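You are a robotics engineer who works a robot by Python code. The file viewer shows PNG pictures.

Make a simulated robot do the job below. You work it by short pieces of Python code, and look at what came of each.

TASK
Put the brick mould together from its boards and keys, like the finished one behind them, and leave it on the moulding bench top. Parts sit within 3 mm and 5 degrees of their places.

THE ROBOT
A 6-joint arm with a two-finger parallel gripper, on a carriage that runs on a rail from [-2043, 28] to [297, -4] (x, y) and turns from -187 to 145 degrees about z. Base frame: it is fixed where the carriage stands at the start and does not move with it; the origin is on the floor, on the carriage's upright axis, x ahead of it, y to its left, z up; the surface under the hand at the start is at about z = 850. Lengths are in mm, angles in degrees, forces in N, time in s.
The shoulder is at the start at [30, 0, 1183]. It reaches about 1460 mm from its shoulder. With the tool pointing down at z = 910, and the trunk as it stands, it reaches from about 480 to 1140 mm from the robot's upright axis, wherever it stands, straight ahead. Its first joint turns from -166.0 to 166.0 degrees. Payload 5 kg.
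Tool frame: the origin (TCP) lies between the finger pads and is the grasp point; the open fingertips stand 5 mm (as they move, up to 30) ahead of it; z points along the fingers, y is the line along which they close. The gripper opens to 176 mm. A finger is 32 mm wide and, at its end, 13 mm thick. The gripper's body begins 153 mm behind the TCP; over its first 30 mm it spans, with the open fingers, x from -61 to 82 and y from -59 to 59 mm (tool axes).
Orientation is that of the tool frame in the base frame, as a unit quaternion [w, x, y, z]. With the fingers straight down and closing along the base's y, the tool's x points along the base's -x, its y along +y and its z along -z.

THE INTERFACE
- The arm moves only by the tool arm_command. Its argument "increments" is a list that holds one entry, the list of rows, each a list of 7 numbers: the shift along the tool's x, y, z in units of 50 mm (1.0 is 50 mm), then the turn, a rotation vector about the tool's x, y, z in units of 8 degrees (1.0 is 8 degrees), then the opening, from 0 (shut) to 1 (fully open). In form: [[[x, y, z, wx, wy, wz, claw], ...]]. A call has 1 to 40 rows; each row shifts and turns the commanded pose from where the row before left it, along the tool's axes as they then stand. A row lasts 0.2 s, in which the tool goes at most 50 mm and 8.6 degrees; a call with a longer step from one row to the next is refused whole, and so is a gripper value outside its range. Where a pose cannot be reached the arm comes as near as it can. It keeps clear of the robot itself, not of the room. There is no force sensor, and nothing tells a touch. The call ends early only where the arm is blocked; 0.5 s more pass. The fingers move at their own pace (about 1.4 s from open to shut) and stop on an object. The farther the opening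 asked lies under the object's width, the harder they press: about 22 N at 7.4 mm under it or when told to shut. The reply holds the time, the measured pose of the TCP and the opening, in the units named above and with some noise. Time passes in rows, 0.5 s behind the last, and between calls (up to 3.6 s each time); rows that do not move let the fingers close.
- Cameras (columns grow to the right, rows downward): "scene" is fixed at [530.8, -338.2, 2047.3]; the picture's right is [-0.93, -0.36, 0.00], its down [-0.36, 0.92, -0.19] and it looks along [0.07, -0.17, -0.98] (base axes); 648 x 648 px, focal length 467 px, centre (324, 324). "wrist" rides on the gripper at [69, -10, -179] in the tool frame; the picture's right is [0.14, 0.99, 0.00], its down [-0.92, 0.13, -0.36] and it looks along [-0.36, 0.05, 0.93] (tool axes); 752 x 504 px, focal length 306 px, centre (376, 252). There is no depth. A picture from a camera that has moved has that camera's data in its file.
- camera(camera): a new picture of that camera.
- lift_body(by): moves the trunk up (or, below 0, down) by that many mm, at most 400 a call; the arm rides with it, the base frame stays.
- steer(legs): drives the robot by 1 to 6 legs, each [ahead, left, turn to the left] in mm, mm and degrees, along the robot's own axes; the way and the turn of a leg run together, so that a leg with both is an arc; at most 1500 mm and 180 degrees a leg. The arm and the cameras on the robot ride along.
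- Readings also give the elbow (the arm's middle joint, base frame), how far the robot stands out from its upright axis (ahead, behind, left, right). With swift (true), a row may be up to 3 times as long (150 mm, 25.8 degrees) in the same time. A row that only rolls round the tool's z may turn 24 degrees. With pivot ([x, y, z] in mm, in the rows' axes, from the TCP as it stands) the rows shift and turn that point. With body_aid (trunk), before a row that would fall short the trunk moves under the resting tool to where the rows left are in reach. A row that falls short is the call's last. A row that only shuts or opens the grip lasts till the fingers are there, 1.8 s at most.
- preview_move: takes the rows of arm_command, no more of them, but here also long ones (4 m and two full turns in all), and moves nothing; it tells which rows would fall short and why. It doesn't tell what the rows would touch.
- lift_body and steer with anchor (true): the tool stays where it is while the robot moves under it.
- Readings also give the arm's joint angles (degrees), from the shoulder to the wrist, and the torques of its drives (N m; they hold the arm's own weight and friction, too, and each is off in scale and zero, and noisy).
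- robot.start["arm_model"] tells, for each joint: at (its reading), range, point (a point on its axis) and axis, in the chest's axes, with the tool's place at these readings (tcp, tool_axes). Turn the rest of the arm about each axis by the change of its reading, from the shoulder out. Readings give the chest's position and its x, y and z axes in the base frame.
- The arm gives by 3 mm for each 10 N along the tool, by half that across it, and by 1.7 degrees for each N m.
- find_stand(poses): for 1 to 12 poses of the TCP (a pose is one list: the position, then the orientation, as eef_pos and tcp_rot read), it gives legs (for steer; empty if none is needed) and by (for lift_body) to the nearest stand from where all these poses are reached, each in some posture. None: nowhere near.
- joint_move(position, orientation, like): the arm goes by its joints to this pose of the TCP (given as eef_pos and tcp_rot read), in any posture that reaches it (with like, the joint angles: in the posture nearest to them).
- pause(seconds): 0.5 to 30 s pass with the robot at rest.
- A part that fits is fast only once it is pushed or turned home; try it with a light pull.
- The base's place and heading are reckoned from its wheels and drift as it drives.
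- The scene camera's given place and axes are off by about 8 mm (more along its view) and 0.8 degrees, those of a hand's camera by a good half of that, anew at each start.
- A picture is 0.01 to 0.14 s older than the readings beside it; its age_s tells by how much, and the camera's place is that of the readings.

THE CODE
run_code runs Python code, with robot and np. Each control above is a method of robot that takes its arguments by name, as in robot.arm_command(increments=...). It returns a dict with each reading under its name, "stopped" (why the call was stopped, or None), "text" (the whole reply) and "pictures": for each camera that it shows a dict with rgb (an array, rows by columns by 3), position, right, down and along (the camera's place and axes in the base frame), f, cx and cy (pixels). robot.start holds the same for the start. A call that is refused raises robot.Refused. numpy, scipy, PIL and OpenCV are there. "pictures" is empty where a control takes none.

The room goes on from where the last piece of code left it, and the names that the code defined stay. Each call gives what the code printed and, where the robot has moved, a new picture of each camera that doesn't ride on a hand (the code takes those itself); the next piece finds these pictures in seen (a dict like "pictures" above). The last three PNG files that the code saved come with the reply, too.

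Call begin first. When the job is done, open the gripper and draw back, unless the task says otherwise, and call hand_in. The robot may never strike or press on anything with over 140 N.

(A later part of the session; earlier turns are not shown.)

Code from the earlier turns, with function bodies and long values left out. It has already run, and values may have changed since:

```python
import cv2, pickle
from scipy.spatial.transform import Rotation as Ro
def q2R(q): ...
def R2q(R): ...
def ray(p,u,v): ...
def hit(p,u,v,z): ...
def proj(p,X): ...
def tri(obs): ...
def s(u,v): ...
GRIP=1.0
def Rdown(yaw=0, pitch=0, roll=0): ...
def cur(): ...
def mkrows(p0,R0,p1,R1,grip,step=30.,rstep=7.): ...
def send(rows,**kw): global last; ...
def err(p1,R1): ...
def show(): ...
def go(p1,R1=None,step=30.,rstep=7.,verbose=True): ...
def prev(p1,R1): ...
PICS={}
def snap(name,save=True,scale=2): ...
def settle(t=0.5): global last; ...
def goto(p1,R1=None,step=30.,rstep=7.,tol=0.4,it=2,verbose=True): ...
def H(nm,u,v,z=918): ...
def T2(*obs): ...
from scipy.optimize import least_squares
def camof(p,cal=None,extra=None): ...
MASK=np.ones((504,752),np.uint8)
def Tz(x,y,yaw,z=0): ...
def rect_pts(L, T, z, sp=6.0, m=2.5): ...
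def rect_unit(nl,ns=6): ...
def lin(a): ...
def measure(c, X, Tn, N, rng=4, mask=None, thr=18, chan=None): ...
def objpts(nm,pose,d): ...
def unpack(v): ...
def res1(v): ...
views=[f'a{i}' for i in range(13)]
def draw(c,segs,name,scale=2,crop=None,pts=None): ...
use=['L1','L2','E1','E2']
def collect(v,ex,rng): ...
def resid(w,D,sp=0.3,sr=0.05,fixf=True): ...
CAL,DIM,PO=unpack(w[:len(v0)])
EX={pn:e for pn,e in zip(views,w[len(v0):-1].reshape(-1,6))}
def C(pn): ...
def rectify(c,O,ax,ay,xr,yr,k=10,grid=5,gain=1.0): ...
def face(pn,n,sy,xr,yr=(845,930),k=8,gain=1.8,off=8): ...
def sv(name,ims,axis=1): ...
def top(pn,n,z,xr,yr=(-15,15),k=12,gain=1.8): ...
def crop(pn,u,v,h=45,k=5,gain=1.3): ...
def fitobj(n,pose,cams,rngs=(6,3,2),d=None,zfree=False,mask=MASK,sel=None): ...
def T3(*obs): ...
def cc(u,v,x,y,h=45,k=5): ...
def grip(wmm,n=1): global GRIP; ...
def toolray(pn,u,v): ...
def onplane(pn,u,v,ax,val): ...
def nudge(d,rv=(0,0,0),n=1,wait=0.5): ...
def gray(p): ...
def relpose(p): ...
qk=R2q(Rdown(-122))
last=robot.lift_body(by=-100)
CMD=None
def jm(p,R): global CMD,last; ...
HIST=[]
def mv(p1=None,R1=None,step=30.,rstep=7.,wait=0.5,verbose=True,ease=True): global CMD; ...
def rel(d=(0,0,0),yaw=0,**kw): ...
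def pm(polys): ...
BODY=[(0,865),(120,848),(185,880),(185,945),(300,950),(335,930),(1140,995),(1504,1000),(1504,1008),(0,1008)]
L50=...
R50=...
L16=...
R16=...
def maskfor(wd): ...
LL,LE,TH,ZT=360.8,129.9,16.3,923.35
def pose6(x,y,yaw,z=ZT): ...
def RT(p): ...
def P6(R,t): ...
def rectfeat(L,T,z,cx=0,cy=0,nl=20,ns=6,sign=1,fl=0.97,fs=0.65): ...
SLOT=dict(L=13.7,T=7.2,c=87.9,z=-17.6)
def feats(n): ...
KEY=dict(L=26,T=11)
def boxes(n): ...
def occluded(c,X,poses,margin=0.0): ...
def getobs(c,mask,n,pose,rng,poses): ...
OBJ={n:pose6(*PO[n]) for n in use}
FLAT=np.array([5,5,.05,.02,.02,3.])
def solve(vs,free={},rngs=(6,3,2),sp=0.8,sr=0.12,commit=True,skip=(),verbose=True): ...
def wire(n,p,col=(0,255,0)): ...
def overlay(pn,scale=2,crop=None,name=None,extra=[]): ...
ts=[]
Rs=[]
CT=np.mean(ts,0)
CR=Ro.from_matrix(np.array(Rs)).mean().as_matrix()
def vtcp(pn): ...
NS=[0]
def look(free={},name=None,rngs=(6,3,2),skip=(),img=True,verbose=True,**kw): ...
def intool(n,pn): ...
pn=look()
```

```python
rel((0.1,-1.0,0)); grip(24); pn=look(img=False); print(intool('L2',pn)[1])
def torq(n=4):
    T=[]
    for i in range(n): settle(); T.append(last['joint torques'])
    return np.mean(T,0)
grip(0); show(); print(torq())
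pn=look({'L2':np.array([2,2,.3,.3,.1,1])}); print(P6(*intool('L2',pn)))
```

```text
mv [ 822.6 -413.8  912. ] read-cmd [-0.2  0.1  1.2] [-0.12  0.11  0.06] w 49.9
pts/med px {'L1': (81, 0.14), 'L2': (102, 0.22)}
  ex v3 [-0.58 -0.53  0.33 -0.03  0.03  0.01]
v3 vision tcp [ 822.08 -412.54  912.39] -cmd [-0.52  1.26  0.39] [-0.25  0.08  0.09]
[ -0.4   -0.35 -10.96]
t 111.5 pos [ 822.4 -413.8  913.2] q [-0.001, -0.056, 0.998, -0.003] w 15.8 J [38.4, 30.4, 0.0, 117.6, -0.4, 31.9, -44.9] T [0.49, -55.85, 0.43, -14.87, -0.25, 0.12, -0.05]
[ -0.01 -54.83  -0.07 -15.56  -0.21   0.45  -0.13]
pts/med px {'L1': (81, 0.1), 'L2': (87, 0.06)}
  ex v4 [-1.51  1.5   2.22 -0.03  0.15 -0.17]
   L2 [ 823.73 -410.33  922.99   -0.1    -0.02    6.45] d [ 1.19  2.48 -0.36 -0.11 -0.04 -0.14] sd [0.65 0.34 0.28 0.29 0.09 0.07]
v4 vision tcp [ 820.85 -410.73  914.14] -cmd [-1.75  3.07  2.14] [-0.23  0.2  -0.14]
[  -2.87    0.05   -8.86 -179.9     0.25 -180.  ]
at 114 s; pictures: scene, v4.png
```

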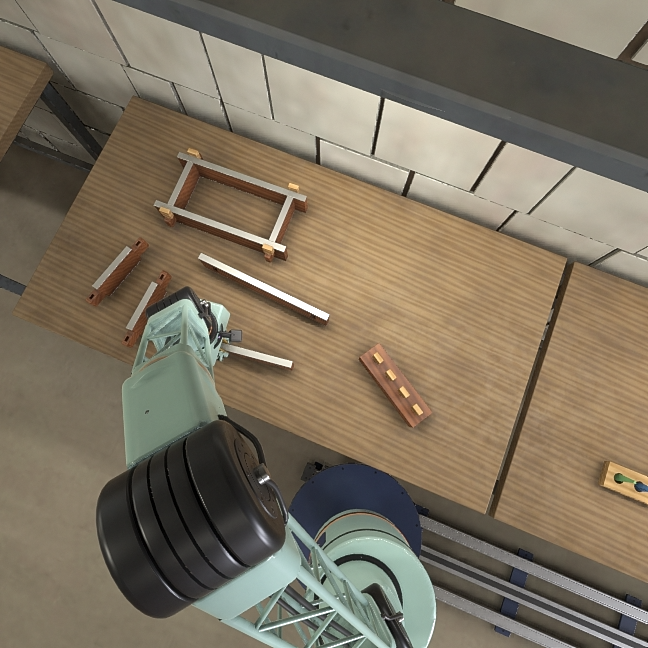

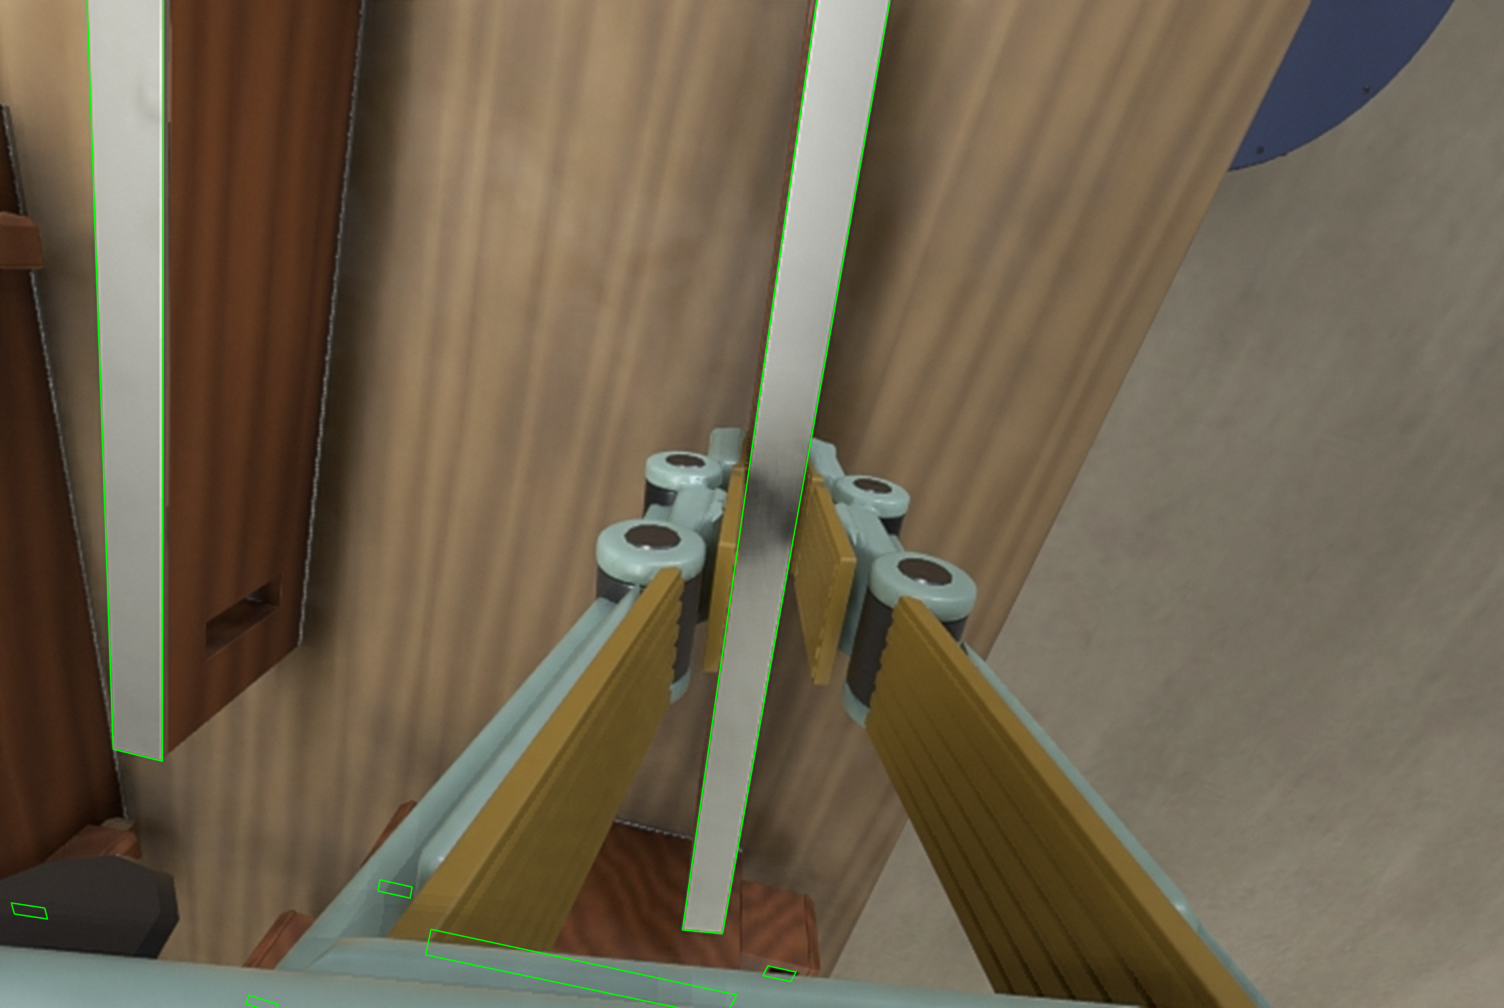

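```python
def edgeid(X,N): return N@np.array([1,3,0.])+np.where(X[:,2]<-1,20*np.sign(X[:,0]),0)
def getobs(c,mask,n,pose,rng,poses):
    R,t=RT(pose); out=[]
    rgb=c['rgb'].astype(float)
    for kind,X,Tn,N in feats(n):
        Xw=X@R.T+t
        sb=np.full(len(X),0.12)
        if kind=='strip':
            ok,q,nn=measure(c,Xw,Tn@R.T,N@R.T,rng,mask)
            qi=np.clip((q-2.5*nn).astype(int),0,[751,503]); col=rgb[qi[:,1],qi[:,0]]
            ok&=(np.abs(col[:,0]-col[:,2])<0.17*col[:,0]+3)&(col[:,1]-col[:,0]<14)
            vd=c['position']-Xw; dist=np.linalg.norm(vd,axis=1)
            facing=np.clip(((N@R.T)*vd).sum(1)/dist,0,1)
            sb=sb+facing*0.8*c['f']/dist
        elif kind=='slot':
            ok,q,nn=measure(c,Xw,Tn@R.T,N@R.T,min(rng,3),mask,30,rgb[:,:,0])
            qi=np.clip((q+2*nn).astype(int),0,[751,503]); col=rgb[qi[:,1],qi[:,0]]
            ok&=col[:,0]<75; sb=sb*2
        else:
            ok,q,nn=measure(c,Xw,Tn@R.T,N@R.T,min(rng,4),mask,15,rgb[:,:,1]); sb=sb*3
        ok&=~occluded(c,Xw,poses,1.0 if kind!='slot' else 0.0)
        out.append((X[ok],q[ok],nn[ok],edgeid(X,N)[ok],sb[ok]))
    return [np.concatenate(a) for a in zip(*out)]
CB=np.zeros(3)   # mean of (true - commanded)
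def exprior(pn):
    p=PICS[pn]
    if 'cmd' not in p: return np.zeros(6)
    c=camof(p); R=np.stack([c['right'],c['down'],c['along']],1)@CR.T
    return np.r_[0.5*(p['cmd'][0]+CB-(c['position']-R@CT)),0,0,0]
def solve(vs,free={},rngs=(6,3,2,2),sp=0.6,sr=0.07,commit=True,skip=(),verbose=True,held=None):
    # held: (name, R_in_tool, t_in_tool, sigma6): the object rides with the tool
    ep=np.array([exprior(pn) for pn in vs])
    ex={pn:np.array(EX.get(pn,ep[k])) for k,pn in enumerate(vs)}
    poses={n:p.copy() for n,p in OBJ.items() if n not in skip}; pri={n:poses[n].copy() for n in free}
    for n in free:
        if free[n][2]<0.1 and n[0]!='K': pri[n][2:5]=[ZT,0,0]
    fn=list(free)
    def heldpose(pn,e):
        c=camof(PICS[pn],None,e); R=np.stack([c['right'],c['down'],c['along']],1)@CR.T
        return P6(R@held[1],c['position']-R@CT+R@held[2])
    if held: poses[held[0]]=heldpose(vs[-1],ex[vs[-1]]); fn.append(held[0])
    for it,rng in enumerate(rngs):
        D=[]
        for k,pn in enumerate(vs):
            c=camof(PICS[pn],None,ex[pn]); m=maskfor(PICS[pn]['width'])
            for n,p in poses.items():
                X,q,nn,eid,sb=getobs(c,m,n,p,rng,poses)
                if len(X)>2: D.append((k,n,X,q,nn,eid,sb))
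        gid=np.unique(np.concatenate([d[5]+1000*i for i,d in enumerate(D)]),return_inverse=True)[1]
        SB=np.bincount(gid,np.concatenate([d[6] for d in D]))/np.bincount(gid)
        def raw(x):
            E=x[:6*len(vs)].reshape(-1,6); ps=dict(poses); ps.update(zip(fn,x[6*len(vs):].reshape(-1,6)))
            cs=[camof(PICS[pn],None,E[k]) for k,pn in enumerate(vs)]; rt={n:RT(p) for n,p in ps.items()}
            return np.concatenate([((proj(cs[d[0]],d[2]@rt[d[1]][0].T+rt[d[1]][1])-d[3])*d[4]).sum(1) for d in D]),E,ps
        x=np.concatenate([ex[pn] for pn in vs]+[poses[n] for n in fn])
        for irls in range(3):
            o=raw(x)[0]; sc=[2.0,0.8,0.5][irls] if it==0 else 0.5
            med=np.array([np.median(o[gid==g]) for g in range(gid.max()+1)])
            wt=1/(1+((o-med[gid])/sc)**2)/(1+(med[gid]/(sc*2.5))**2)/0.2**2
            W=np.bincount(gid,wt); al=1-1/np.sqrt(1+W*SB**2)
            def f(x):
                o,E,ps=raw(x); mu=np.bincount(gid,wt*o)/W
                pr=[]
                for n in fn:
                    if held and n==held[0]:
                        dd=ps[n]-heldpose(vs[-1],E[-1]); dd[3:]=(dd[3:]+180)%360-180; pr.append(dd/held[3])
                    else: pr.append((ps[n]-pri[n])/free[n])
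                return np.concatenate([(o-(al*mu)[gid])*np.sqrt(wt),((E-ep)/[sp,sp,sp,sr,sr,sr]).ravel()]+pr)
            so=least_squares(f,x,max_nfev=15,x_scale='jac'); x=so.x
        ex=dict(zip(vs,x[:6*len(vs)].reshape(-1,6))); poses.update(zip(fn,x[6*len(vs):].reshape(-1,6)))
    o=raw(x)[0]; i0=0; rs={}
    for d in D: rs.setdefault(d[1],[]).append(o[i0:i0+len(d[2])]); i0+=len(d[2])
    sd=np.sqrt(np.diag(np.linalg.inv(so.jac.T@so.jac)))[6*len(vs):].reshape(-1,6)
    if verbose:
        print('pts/med px',{n:(len(np.concatenate(rs[n])),round(float(np.median(np.abs(np.concatenate(rs[n])))),2)) for n in rs})
        for n,s_ in zip(fn,sd): print('  ',n,poses[n],'d',poses[n]-OBJ[n],'sd',s_)
    if commit:
        EX.update(ex); OBJ.update({n:poses[n] for n in fn})
    return poses,ex
def look(free={},name=None,rngs=(6,3,2,2),skip=(),img=True,verbose=True,**kw):
    NS[0]+=1; pn=name or f'v{NS[0]}'
    p=snap(pn,False); p['cmd']=(CMD[0].copy(),CMD[1].copy())
    solve([pn],free,rngs,skip=skip,verbose=verbose,**kw)
    tp,tR=vtcp(pn); print(pn,'vision tcp',tp,'-cmd',tp-CMD[0],np.degrees(Ro.from_matrix(tR@CMD[1].T).as_rotvec()))
    if img: overlay(pn)
    return pn
OBJ['L2']=pose6(822.54,-412.8,6.59); EX.pop('v4')
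solve(['v4'],{'L2':np.array([2,2,.3,.3,.1,1])}); print(vtcp('v4')[0]); HR,Ht=intool('L2','v4'); print(P6(HR,Ht))
HS=np.array([.5,.3,.5,.3,.5,.2])
rel((0,0,20),step=8); show(); print(torq())
pn=look(held=('L2',HR,Ht,HS)); print(P6(*intool('L2',pn)))
```

```text
pts/med px {'L1': (80, 0.29), 'L2': (86, 0.16)}
   L2 [ 822.84 -412.32  923.12   -0.07   -0.11    6.52] d [ 0.3   0.48 -0.23 -0.07 -0.11 -0.07] sd [0.69 0.41 0.28 0.29 0.09 0.04]
[ 822.22 -412.32  912.76]
[  -0.6    -0.11  -10.36 -179.89    0.26 -180.  ]
mv [ 822.6 -413.8  932. ] read-cmd [-1.  -0.4 -1. ] [-0.24  0.1   0.06] w 15.8
t 115.1 pos [ 821.6 -414.2  931. ] q [-0.001, -0.058, 0.998, -0.002] w 15.8 J [38.5, 29.0, 0.0, 117.0, -0.4, 33.9, -45.1] T [0.48, -57.0, -0.55, -16.7, -0.15, 0.45, 0.15]
[  0.01 -57.05  -0.13 -18.45  -0.2    0.4   -0.11]
pts/med px {'L1': (83, 0.16), 'L2': (86, 0.13), 'E1': (42, 0.23)}
   L2 [ 821.7  -412.64  941.89   -0.1    -0.3     6.57] d [-1.14 -0.32 18.76 -0.03 -0.19  0.05] sd [0.48 0.19 0.37 0.29 0.12 0.04]
v5 vision tcp [ 821.23 -412.66  932.13] -cmd [-1.37  1.14  0.13] [-0.19  0.16 -0.02]
[  -0.44   -0.06   -9.76 -179.92    0.49 -179.99]
at 117 s; pictures: scene, v5.png
```

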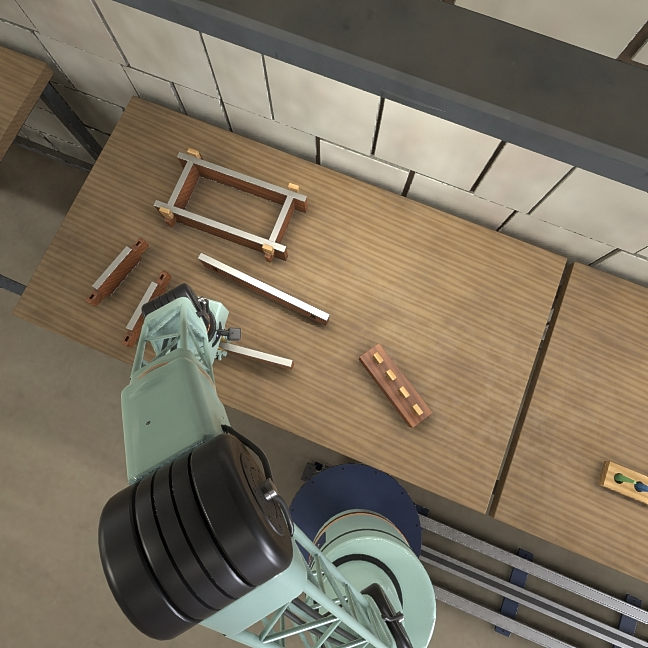

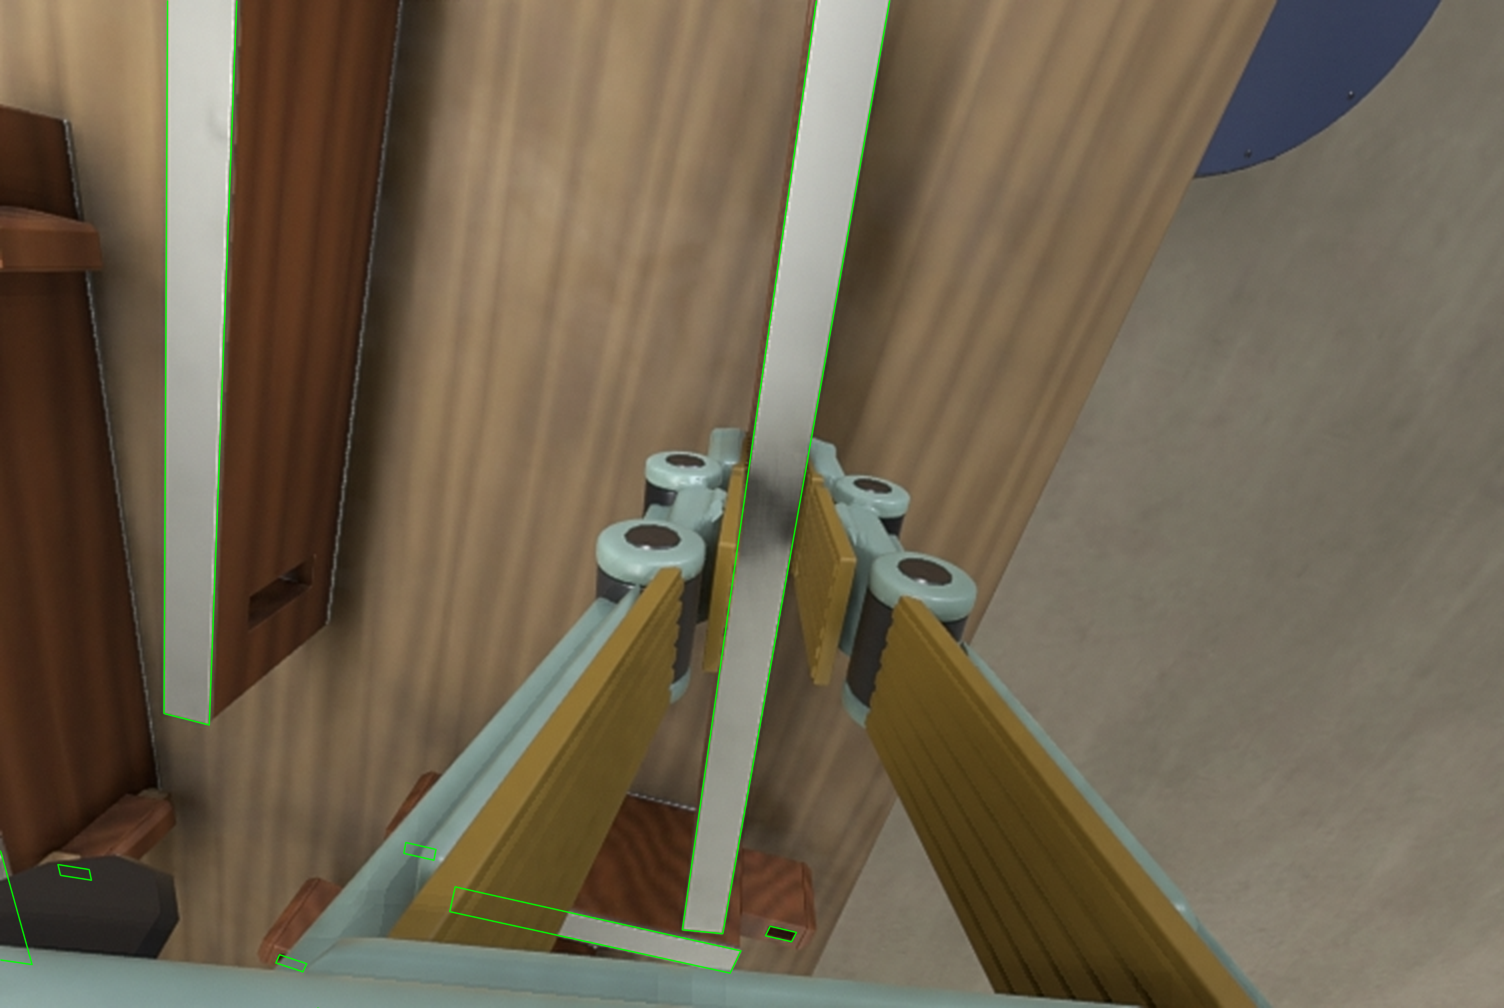

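```python
CB=np.array([-0.6,1.1,0.1])
RA,tA=RT(OBJ['L1']); tgt=tA+243*RA[:,1]; print(tgt)
mv([tgt[0]+0.5,tgt[1]-1.1,932],Rdown(-4.79),step=12,rstep=2)
mv([CMD[0][0],CMD[0][1],916],step=6); print(torq())
mv([CMD[0][0],CMD[0][1],912],step=2); print(torq())
HS=np.array([.3,.2,.1,.1,.05,.2])
pn=look(held=('L2',HR,Ht,HS)); print(P6(*intool('L2',pn)))
```

```text
[ 804.21 -345.72  923.38]
mv [ 804.71 -346.82  932.  ] read-cmd [-0.31  1.02  0.3 ] [ 0.11 -0.   -0.02] w 15.8
mv [ 804.71 -346.82  916.  ] read-cmd [ 0.49 -0.68  0.3 ] [ 0.11 -0.   -0.02] w 15.8
[  1.05 -53.52  -0.57 -16.05  -0.11   0.41   0.06]
mv [ 804.71 -346.82  912.  ] read-cmd [-0.51 -0.58 -0.1 ] [ 0.12  0.11 -0.02] w 15.8
[  1.35 -53.21  -0.31 -16.32  -0.17   0.43  -0.01]
pts/med px {'L1': (25, 0.3), 'L2': (86, 0.12)}
   L2 [ 805.22 -345.86  923.11    0.16   -0.35   -4.83] d [-16.48  66.77 -18.77   0.26  -0.05 -11.4 ] sd [0.65 0.5  0.45 0.12 0.06 0.06]
v6 vision tcp [ 804.71 -345.7   912.79] -cmd [0.01 1.13 0.79] [ 0.05 -0.07 -0.07]
[  -0.53   -0.11  -10.33 -179.89    0.28  179.97]
at 126 s; pictures: scene, v6.png
```

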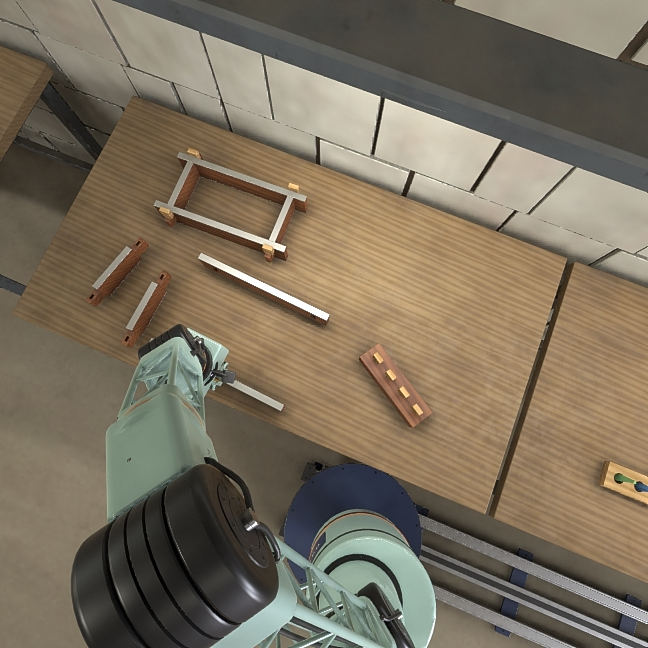

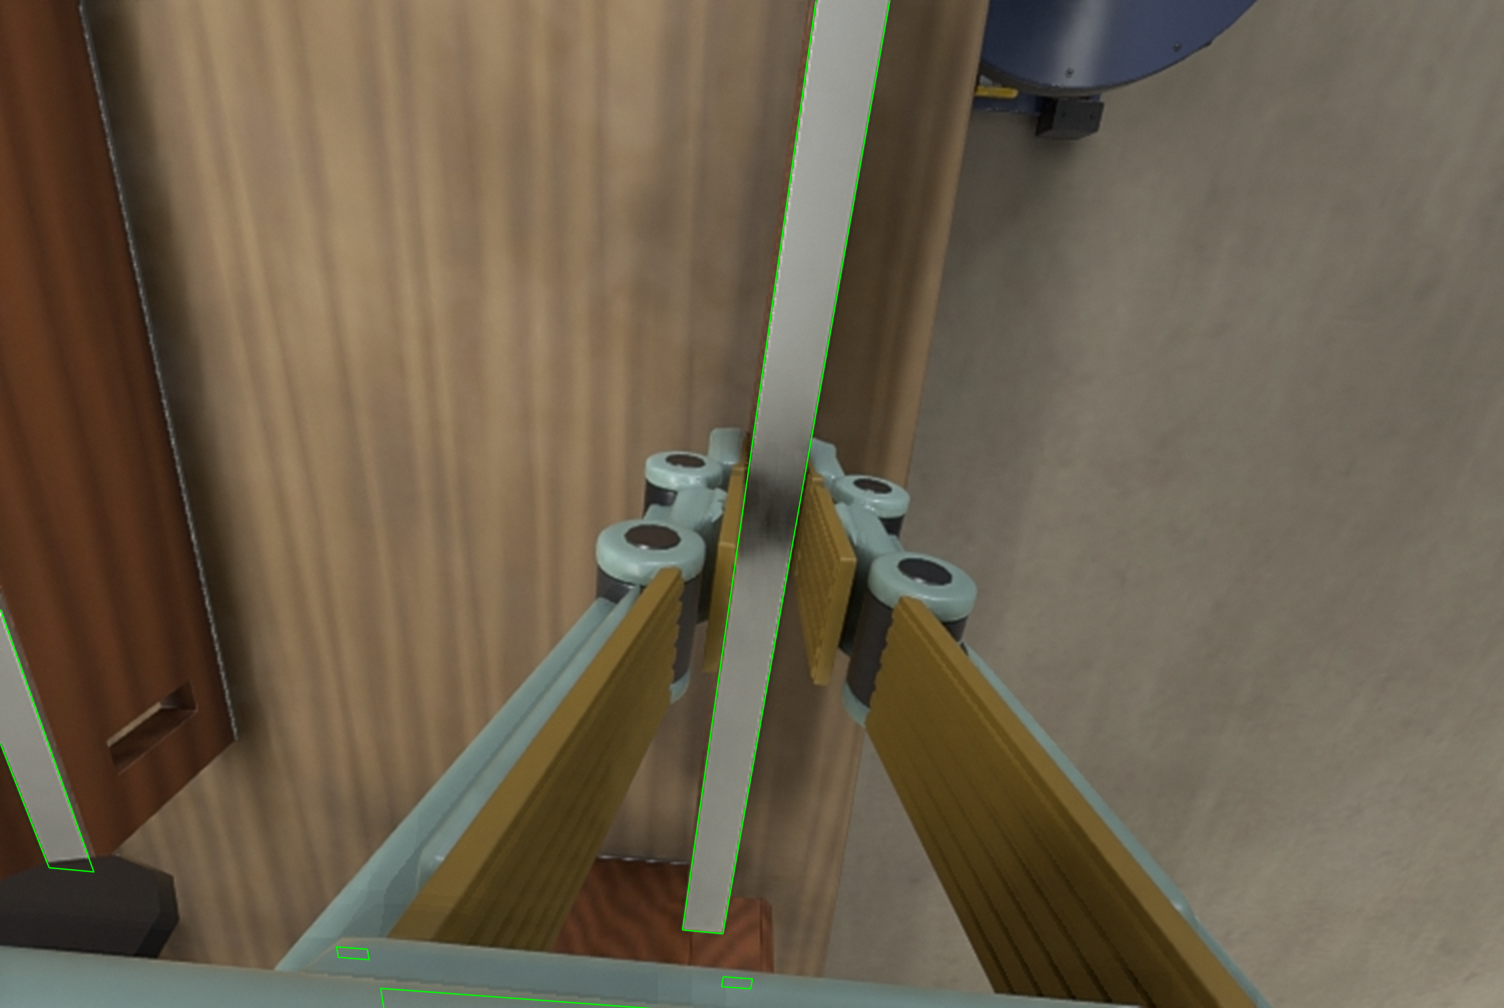

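```python
rel((0,0,-0.6)); grip(22); grip(44)
OBJ['L2']=pose6(805.2,-345.9,-4.83)
look({'L2':FLAT},img=False)
mv([CMD[0][0],CMD[0][1],1010],step=15); look({'L2':FLAT},img=False)
R,t=RT(OBJ['E1']); g=t-18*R[:,0]; print(g)
mv([g[0],g[1],1000]-CB,Rdown(OBJ['E1'][5])); look({'L2':FLAT});
```

```text
mv [ 804.71 -346.82  911.4 ] read-cmd [-0.51 -0.68  0.2 ] [ 0.12  0.11 -0.02] w 15.8
pts/med px {'L1': (24, 0.26), 'L2': (108, 0.18)}
   L2 [ 805.57 -345.26  923.34   -0.     -0.01   -4.86] d [ 0.37  0.64 -0.01 -0.   -0.01 -0.03] sd [0.97 0.46 0.05 0.02 0.02 0.06]
v7 vision tcp [ 804.71 -345.31  913.  ] -cmd [-0.    1.51  1.6 ] [ 0.1  -0.02 -0.1 ]
mv [ 804.71 -346.82 1010.  ] read-cmd [-1.11  2.02  1.5 ] [ 0.12  0.11 -0.02] w 43.5
pts/med px {'L1': (108, 0.15), 'L2': (119, 0.1), 'E1': (53, 0.26), 'E2': (23, 0.14), 'M1': (78, 0.2), 'M4': (12, 0.65)}
   L2 [ 805.01 -345.87  923.35   -0.     -0.     -4.76] d [-0.57 -0.61  0.01  0.    0.01  0.1 ] sd [0.27 0.18 0.05 0.02 0.02 0.03]
v8 vision tcp [ 803.94 -344.24 1012.2 ] -cmd [-0.76  2.58  2.2 ] [ 0.08 -0.08 -0.02]
[1040.22 -450.56  923.34]
mv [1040.82 -451.66  999.9 ] read-cmd [ 1.08 -3.64  1.9 ] [-0.09 -0.24  0.07] w 43.5
pts/med px {'L1': (66, 0.26), 'L2': (77, 0.15), 'E1': (87, 0.17), 'E2': (96, 0.14)}
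   L2 [ 805.03 -345.63  923.35    0.      0.     -4.96] d [ 0.02  0.24  0.    0.    0.   -0.2 ] sd [4.98 0.51 0.05 0.02 0.02 0.05]
v9 vision tcp [1041.45 -453.67 1001.76] -cmd [ 0.63 -2.01  1.86] [-0.1  -0.16  0.07]
at 135 s; pictures: scene, v9.png
```

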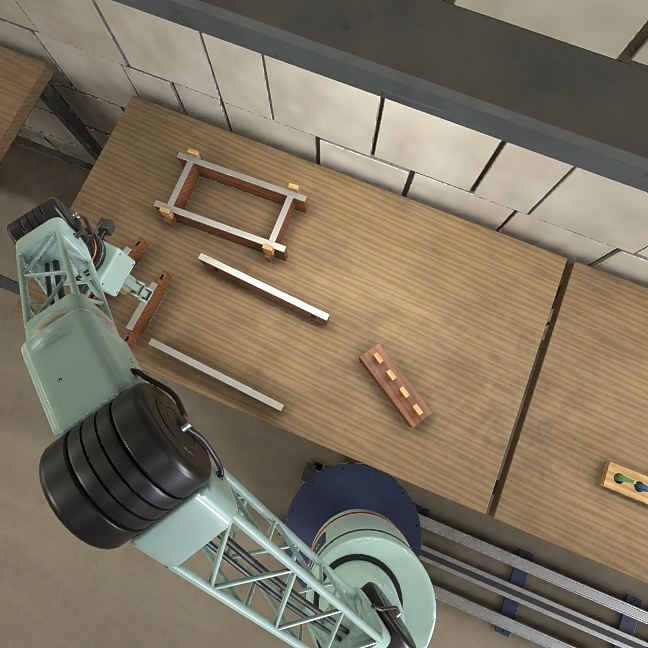

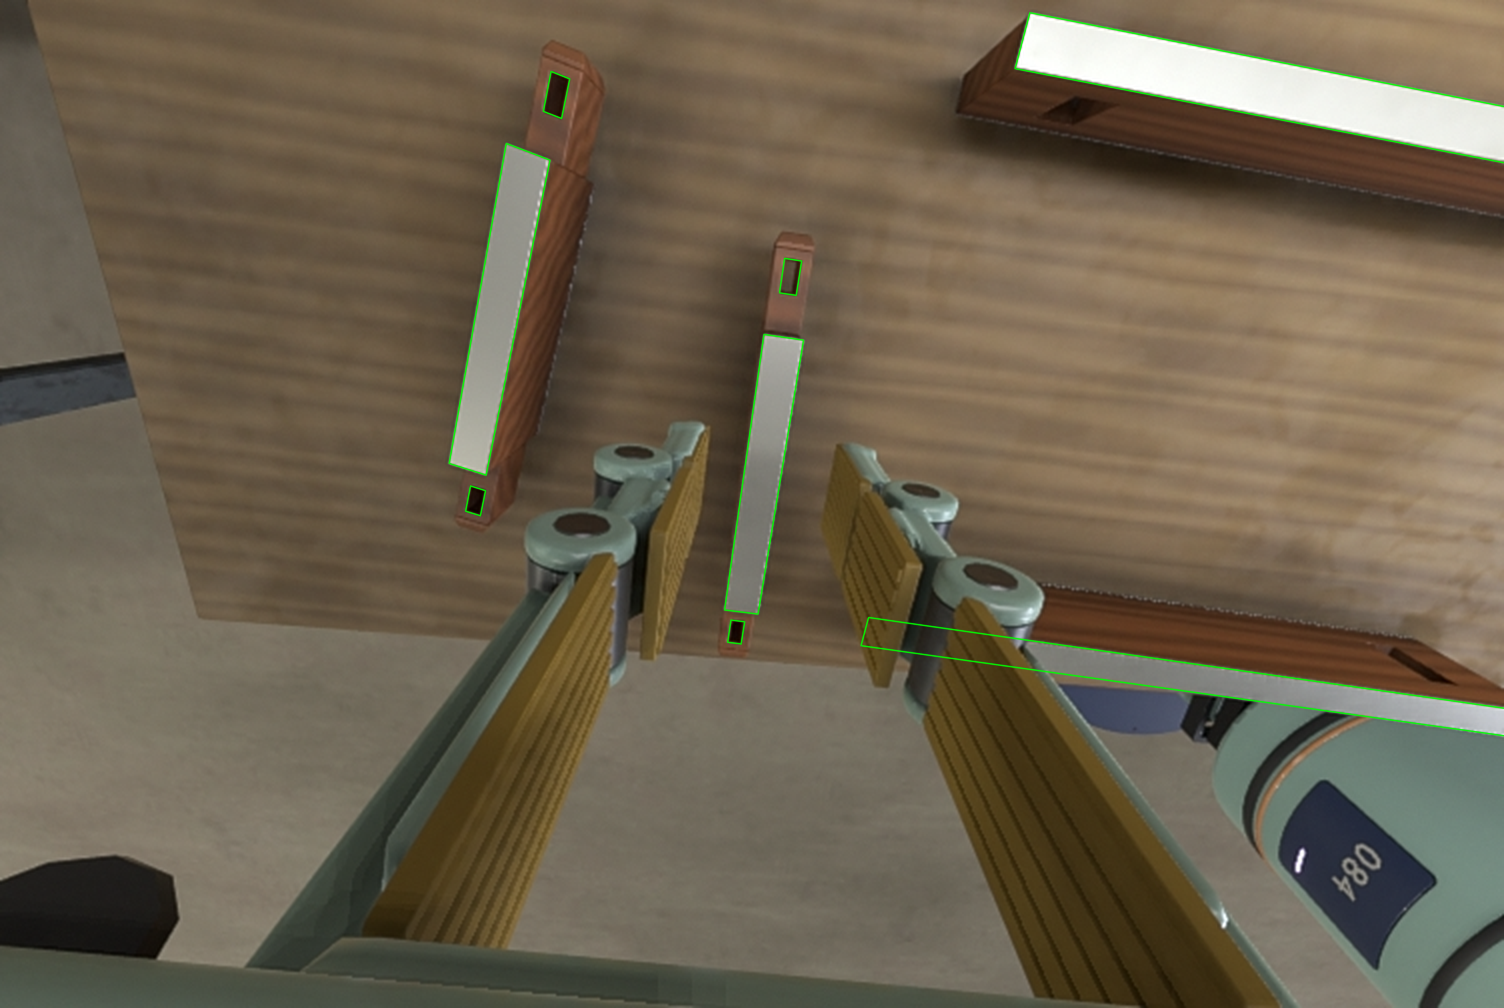

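```python
def exprior(pn): return np.zeros(6)
solve.__defaults__=({},(6,3,2,2),0.7,0.08,True,(),True,None)
OBJ['L2']=pose6(805.0,-345.8,-4.8)
def aim(pn,p,R=None,**kw):
    tp,tR=vtcp(pn); R1=CMD[1] if R is None else (R@tR.T)@CMD[1]
    mv(CMD[0]+np.asarray(p)-tp,R1,**kw)
GZ=912.5
aim('v9',[g[0],g[1],960],step=15); pn=look(img=False)
aim(pn,[g[0],g[1],GZ],step=12); pn=look(); print(P6(*intool('E1',pn)))
```

```text
mv [1039.59 -448.55  958.14] read-cmd [-1.49 -4.25 -1.44] [-0.08 -0.08 -0.02] w 43.5
pts/med px {'L1': (24, 0.87), 'L2': (61, 0.12), 'E1': (89, 0.19), 'E2': (96, 0.19)}
v10 vision tcp [1038.58 -450.04  957.87] -cmd [-1.01 -1.49 -0.27] [-0.07 -0.12  0.04]
mv [1041.23 -449.08  912.77] read-cmd [ 1.27 -0.22  0.93] [-0.25 -0.07 -0.02] w 43.5
pts/med px {'L2': (37, 0.14), 'E1': (88, 0.13), 'E2': (79, 0.22)}
v11 vision tcp [1040.67 -448.4   913.89] -cmd [-0.57  0.67  1.12] [-0.   -0.15  0.03]
[ -15.82    0.27   -9.45 -179.85    0.01 -179.97]
at 139 s; pictures: scene, v11.png
```

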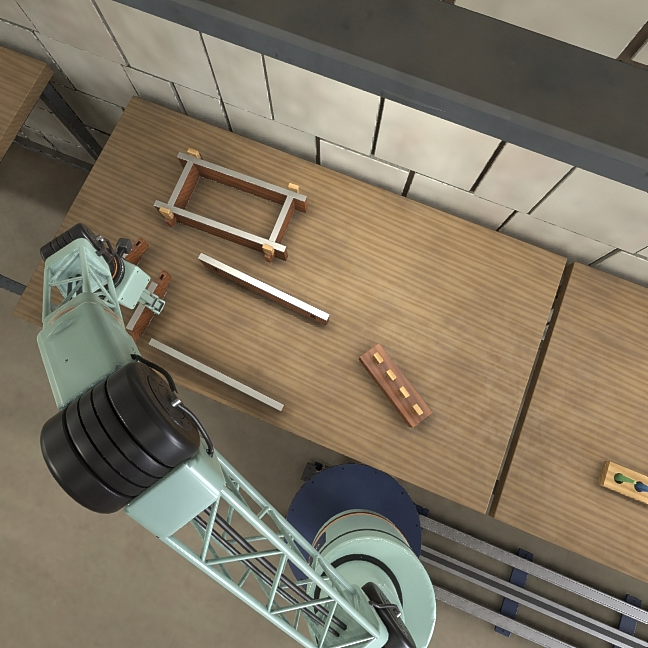

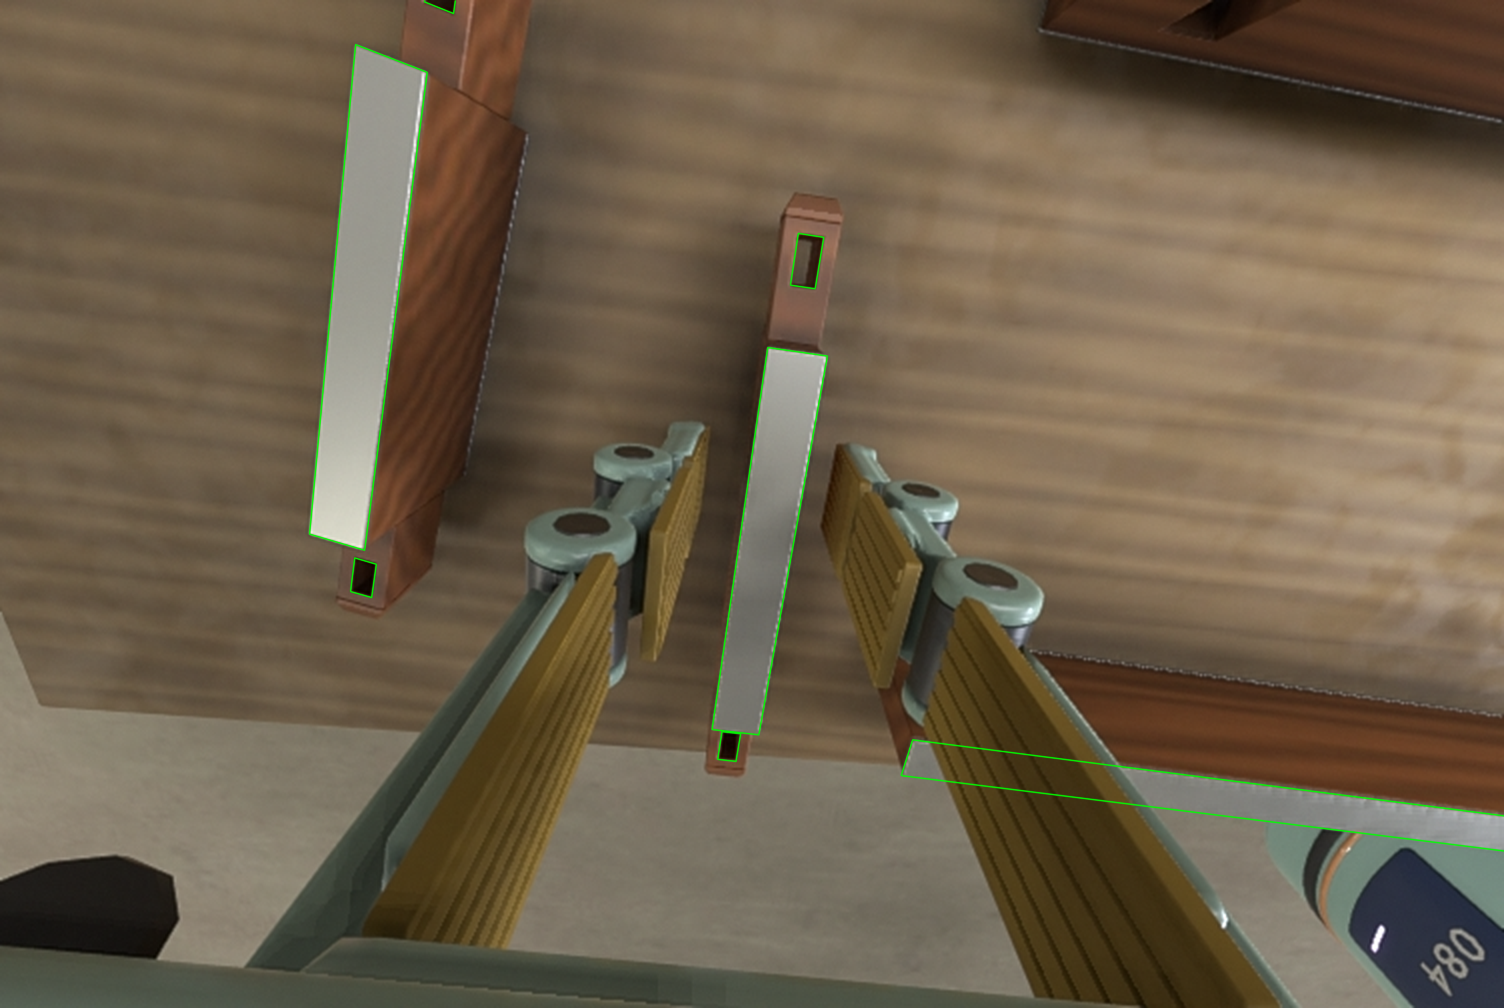

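```python
grip(24); grip(0); show()
pn=look({'E1':np.array([1.5,1.5,.1,.3,.1,.5])},img=False); HR,Ht=intool('E1',pn); print(P6(HR,Ht)); GRASP_E1=pn
def aimobj(pn,Rw,tw,**kw):
    Rt=Rw@HR.T; aim(pn,np.asarray(tw)-Rt@Ht,Rt,**kw)
def inA(x,y,yaw=90,dz=0,A='L1'):
    RA,tA=RT(OBJ[A]); yw=OBJ[A][5]; RA=Tz(0,0,yw)[0]
    return Tz(0,0,yw+yaw)[0],np.r_[tA[:2],ZT]+RA@[x,y,dz]
def relA(n,A='L1'):
    RA,tA=RT(OBJ[A]); R,t=RT(OBJ[n]); return P6(RA.T@R,RA.T@(t-tA))
rel((0,0,15),step=6); rel((0,0,85),step=20)
pn=look(held=('E1',HR,Ht,HS),img=False)
aimobj(pn,*inA(-140.6,120,90,100),step=25)
pn=look({'L2':FLAT},held=('E1',HR,Ht,HS)); print(relA('E1'))
```

```text
t 141.1 pos [1042.4 -449.4  913.7] q [-0.001, -0.684, 0.73, -0.001] w 16.0 J [31.2, 43.0, 0.0, 89.0, -0.1, 48.0, -117.6] T [-0.43, -72.05, -0.67, -20.69, -0.16, 0.18, 0.03]
pts/med px {'L2': (37, 0.1), 'E1': (64, 0.15), 'E2': (79, 0.16)}
   E1 [1041.52 -432.63  923.37   -0.      0.     86.28] d [ 0.11 -0.03  0.02 -0.    0.02  0.07] sd [0.11 0.11 0.09 0.24 0.08 0.04]
v12 vision tcp [1040.41 -448.45  913.97] -cmd [-0.82  0.63  1.21] [-0.02 -0.09  0.05]
[ -15.86   -0.09   -9.4  -179.91    0.01  179.97]
mv [1041.23 -449.08  927.77] read-cmd [-1.13  0.08 -0.07] [-0.25 -0.07 -0.02] w 16.0
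mv [1041.23 -449.08 1012.77] read-cmd [-0.43 -0.02  0.13] [-0.25 -0.07 -0.02] w 16.0
pts/med px {'L1': (69, 0.18), 'L2': (94, 0.23), 'E1': (27, 0.56), 'E2': (96, 0.09)}
   E1 [1042.77 -431.46 1023.08   -0.09    0.03   86.37] d [ 1.25  1.16 99.71 -0.09  0.02  0.09] sd [0.12 0.17 0.17 0.1  0.07 0.05]
v13 vision tcp [1040.73 -447.02 1013.76] -cmd [-0.51  2.06  0.99] [-0.06 -0.16  0.08]
mv [ 652.93 -474.41 1012.96] read-cmd [-1.23  1.31  3.24] [ 0.04 -0.16  0.27] w 16.0
pts/med px {'L1': (114, 0.26), 'L2': (88, 0.07), 'E1': (30, 0.65)}
   L2 [ 803.88 -346.13  923.35   -0.     -0.     -4.77] d [-1.12 -0.33  0.   -0.   -0.    0.03] sd [0.21 0.25 0.05 0.02 0.02 0.06]
   E1 [ 653.04 -456.2  1025.98   -0.02   -0.14   85.37] d [-389.73  -24.74    2.91    0.07   -0.17   -1.01] sd [0.23 0.19 0.34 0.12 0.08 0.05]
v14 vision tcp [ 650.68 -471.7  1016.63] -cmd [-2.26  2.72  3.66] [ 0.07 -0.18  0.16]
[-141.4   120.28  102.62   -0.01   -0.14   90.15]
at 149 s; pictures: scene, v14.png
```

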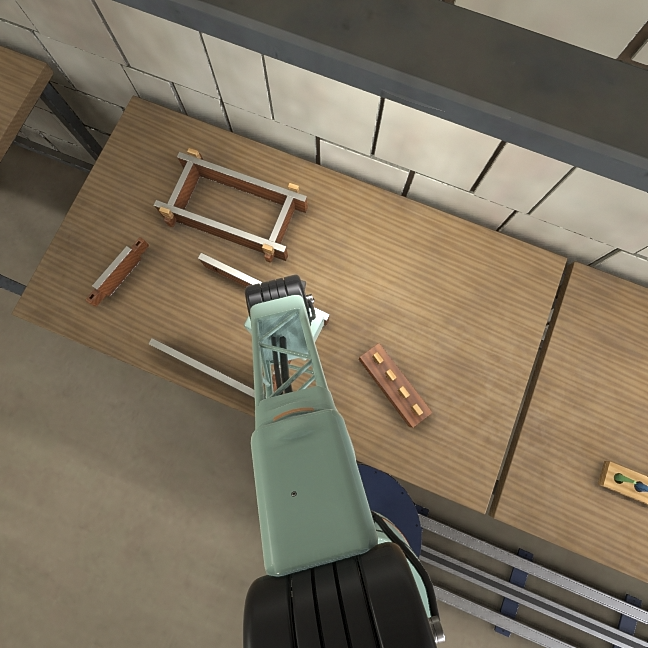

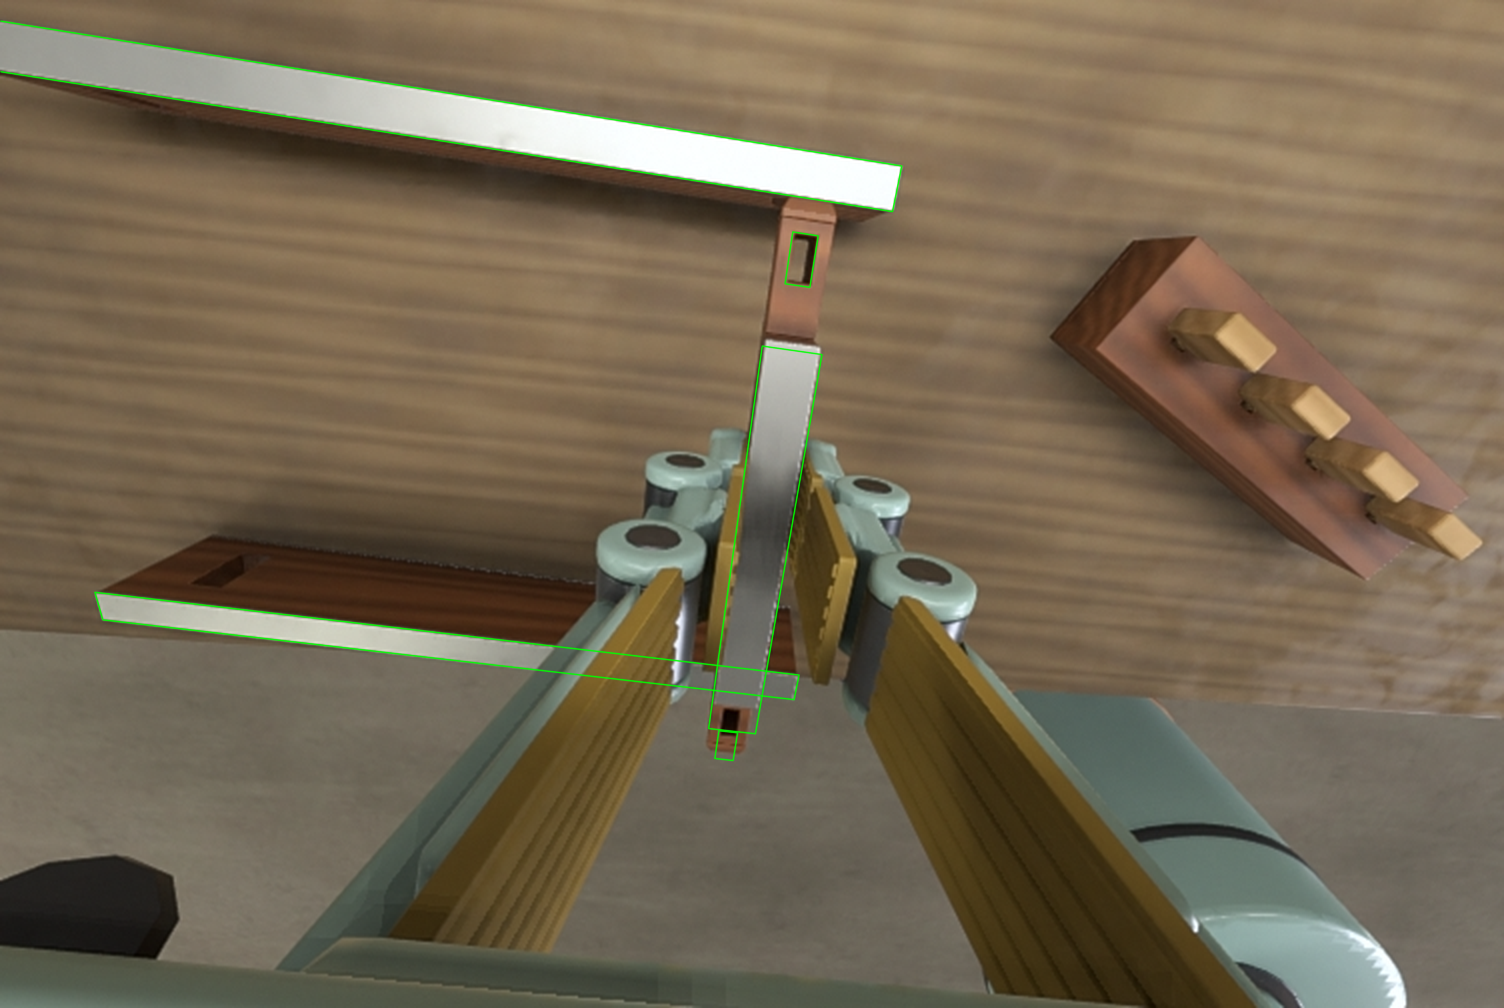

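```python
def tilted(HR,Ht,a,zc=12):
    Q=Ro.from_euler('y',a,degrees=True).as_matrix(); c=np.array([0,0,zc]); return Q@HR,Q@(Ht-c)+c
for pn in ('v13','v14'):
  for a in (3,6,9):
    h=tilted(HR,Ht,a); ps,ex=solve([pn],held=('E1',*h,np.array([3,.3,3,.3,4,.3])),commit=False)
print(PICS['v13']['width'])
overlay('v13');
```

```text
pts/med px {'L1': (68, 0.19), 'L2': (94, 0.14), 'E1': (61, 0.21), 'E2': (96, 0.09)}
   E1 [1041.68 -431.71 1011.36   -0.16    0.5    86.45] d [388.64  24.5  -14.63  -0.14   0.63   1.08] sd [0.12 0.16 0.33 0.24 0.22 0.04]
pts/med px {'L1': (68, 0.19), 'L2': (94, 0.14), 'E1': (54, 0.27), 'E2': (96, 0.09)}
   E1 [1041.81 -431.03 1012.35   -0.18    1.7    86.55] d [388.77  25.17 -13.64  -0.16   1.84   1.18] sd [0.12 0.18 0.39 0.24 0.29 0.04]
pts/med px {'L1': (68, 0.19), 'L2': (94, 0.14), 'E1': (54, 0.32), 'E2': (96, 0.09)}
   E1 [1041.83 -430.82 1012.53   -0.2     2.     86.56] d [388.79  25.39 -13.46  -0.18   2.14   1.19] sd [0.12 0.19 0.4  0.24 0.3  0.04]
pts/med px {'L1': (118, 0.27), 'L2': (88, 0.07), 'E1': (64, 0.22)}
   E1 [ 651.98 -456.38 1014.4    -0.11    0.3    85.44] d [ -1.06  -0.17 -11.59  -0.09   0.44   0.07] sd [0.13 0.17 0.35 0.24 0.22 0.04]
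pts/med px {'L1': (118, 0.27), 'L2': (88, 0.07), 'E1': (57, 0.25)}
   E1 [ 652.12 -455.72 1015.39   -0.13    1.48   85.53] d [ -0.92   0.49 -10.6   -0.11   1.62   0.16] sd [0.13 0.2  0.4  0.24 0.29 0.04]
pts/med px {'L1': (118, 0.28), 'L2': (88, 0.07), 'E1': (57, 0.27)}
   E1 [ 652.15 -455.51 1015.5    -0.14    1.74   85.55] d [ -0.89   0.7  -10.48  -0.12   1.88   0.19] sd [0.13 0.2  0.41 0.24 0.3  0.04]
16.0
at 149 s; pictures: v13.png
```

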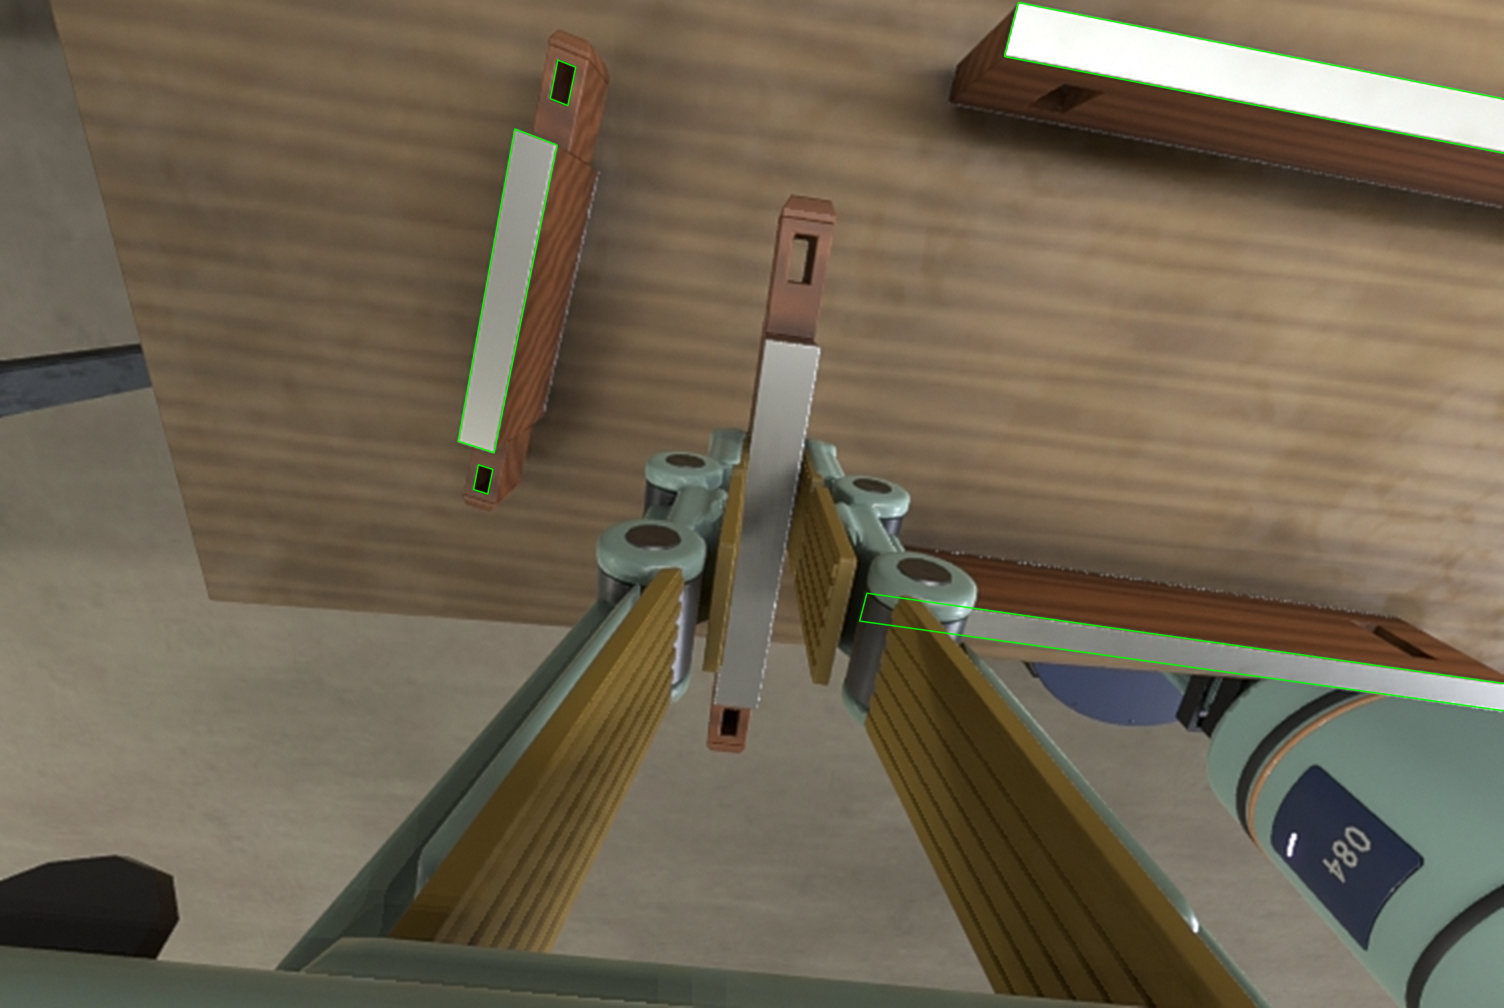

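```python
h=(HR,Ht+np.array([0,0,12.]))
solve(['v14'],held=('E1',*h,np.array([2,.3,3,.3,1,.3])))
HR,Ht=intool('E1','v14'); print(P6(HR,Ht)); print(relA('E1'),relA('L2'))
HS2=np.array([1,.3,2,.2,.7,.3])
aimobj('v14',*inA(-140.6,121,90,65),step=15)
pn=look({'L2':FLAT},held=('E1',HR,Ht,HS2)); print(relA('E1'),P6(*intool('E1',pn)))
```

```text
pts/med px {'L1': (118, 0.27), 'L2': (88, 0.07), 'E1': (63, 0.23)}
   E1 [ 651.98 -456.47 1014.29   -0.1     0.12   85.42] d [ -1.06  -0.27 -11.7   -0.08   0.26   0.05] sd [0.13 0.17 0.35 0.24 0.22 0.04]
[-15.27  -0.04   2.36 180.    -0.24 179.84]
[-142.44  119.93   90.92   -0.09    0.12   90.21] [ -0.29 242.56  -0.03   0.     0.01   0.02]
mv [ 654.82 -473.5   986.99] read-cmd [-0.22  1.2   2.91] [-0.09 -0.24 -0.01] w 16.0
pts/med px {'L1': (109, 0.26), 'L2': (90, 0.13), 'E1': (63, 0.21)}
   L2 [ 804.24 -346.03  923.35   -0.      0.     -4.76] d [ 0.36  0.1   0.   -0.    0.    0.01] sd [0.2  0.24 0.05 0.02 0.02 0.07]
   E1 [ 654.44 -455.64  987.75   -0.11    0.18   84.9 ] d [  2.46   0.84 -26.54  -0.02   0.06  -0.52] sd [0.2  0.16 0.43 0.19 0.21 0.04]
v15 vision tcp [ 653.01 -470.79  990.1 ] -cmd [-1.81  2.72  3.11] [-0.17 -0.25 -0.14]
[-140.06  120.97   64.38   -0.11    0.17   89.69] [-15.22  -0.03   2.36 179.98  -0.19 179.86]
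at 150 s; pictures: scene, v15.png
```

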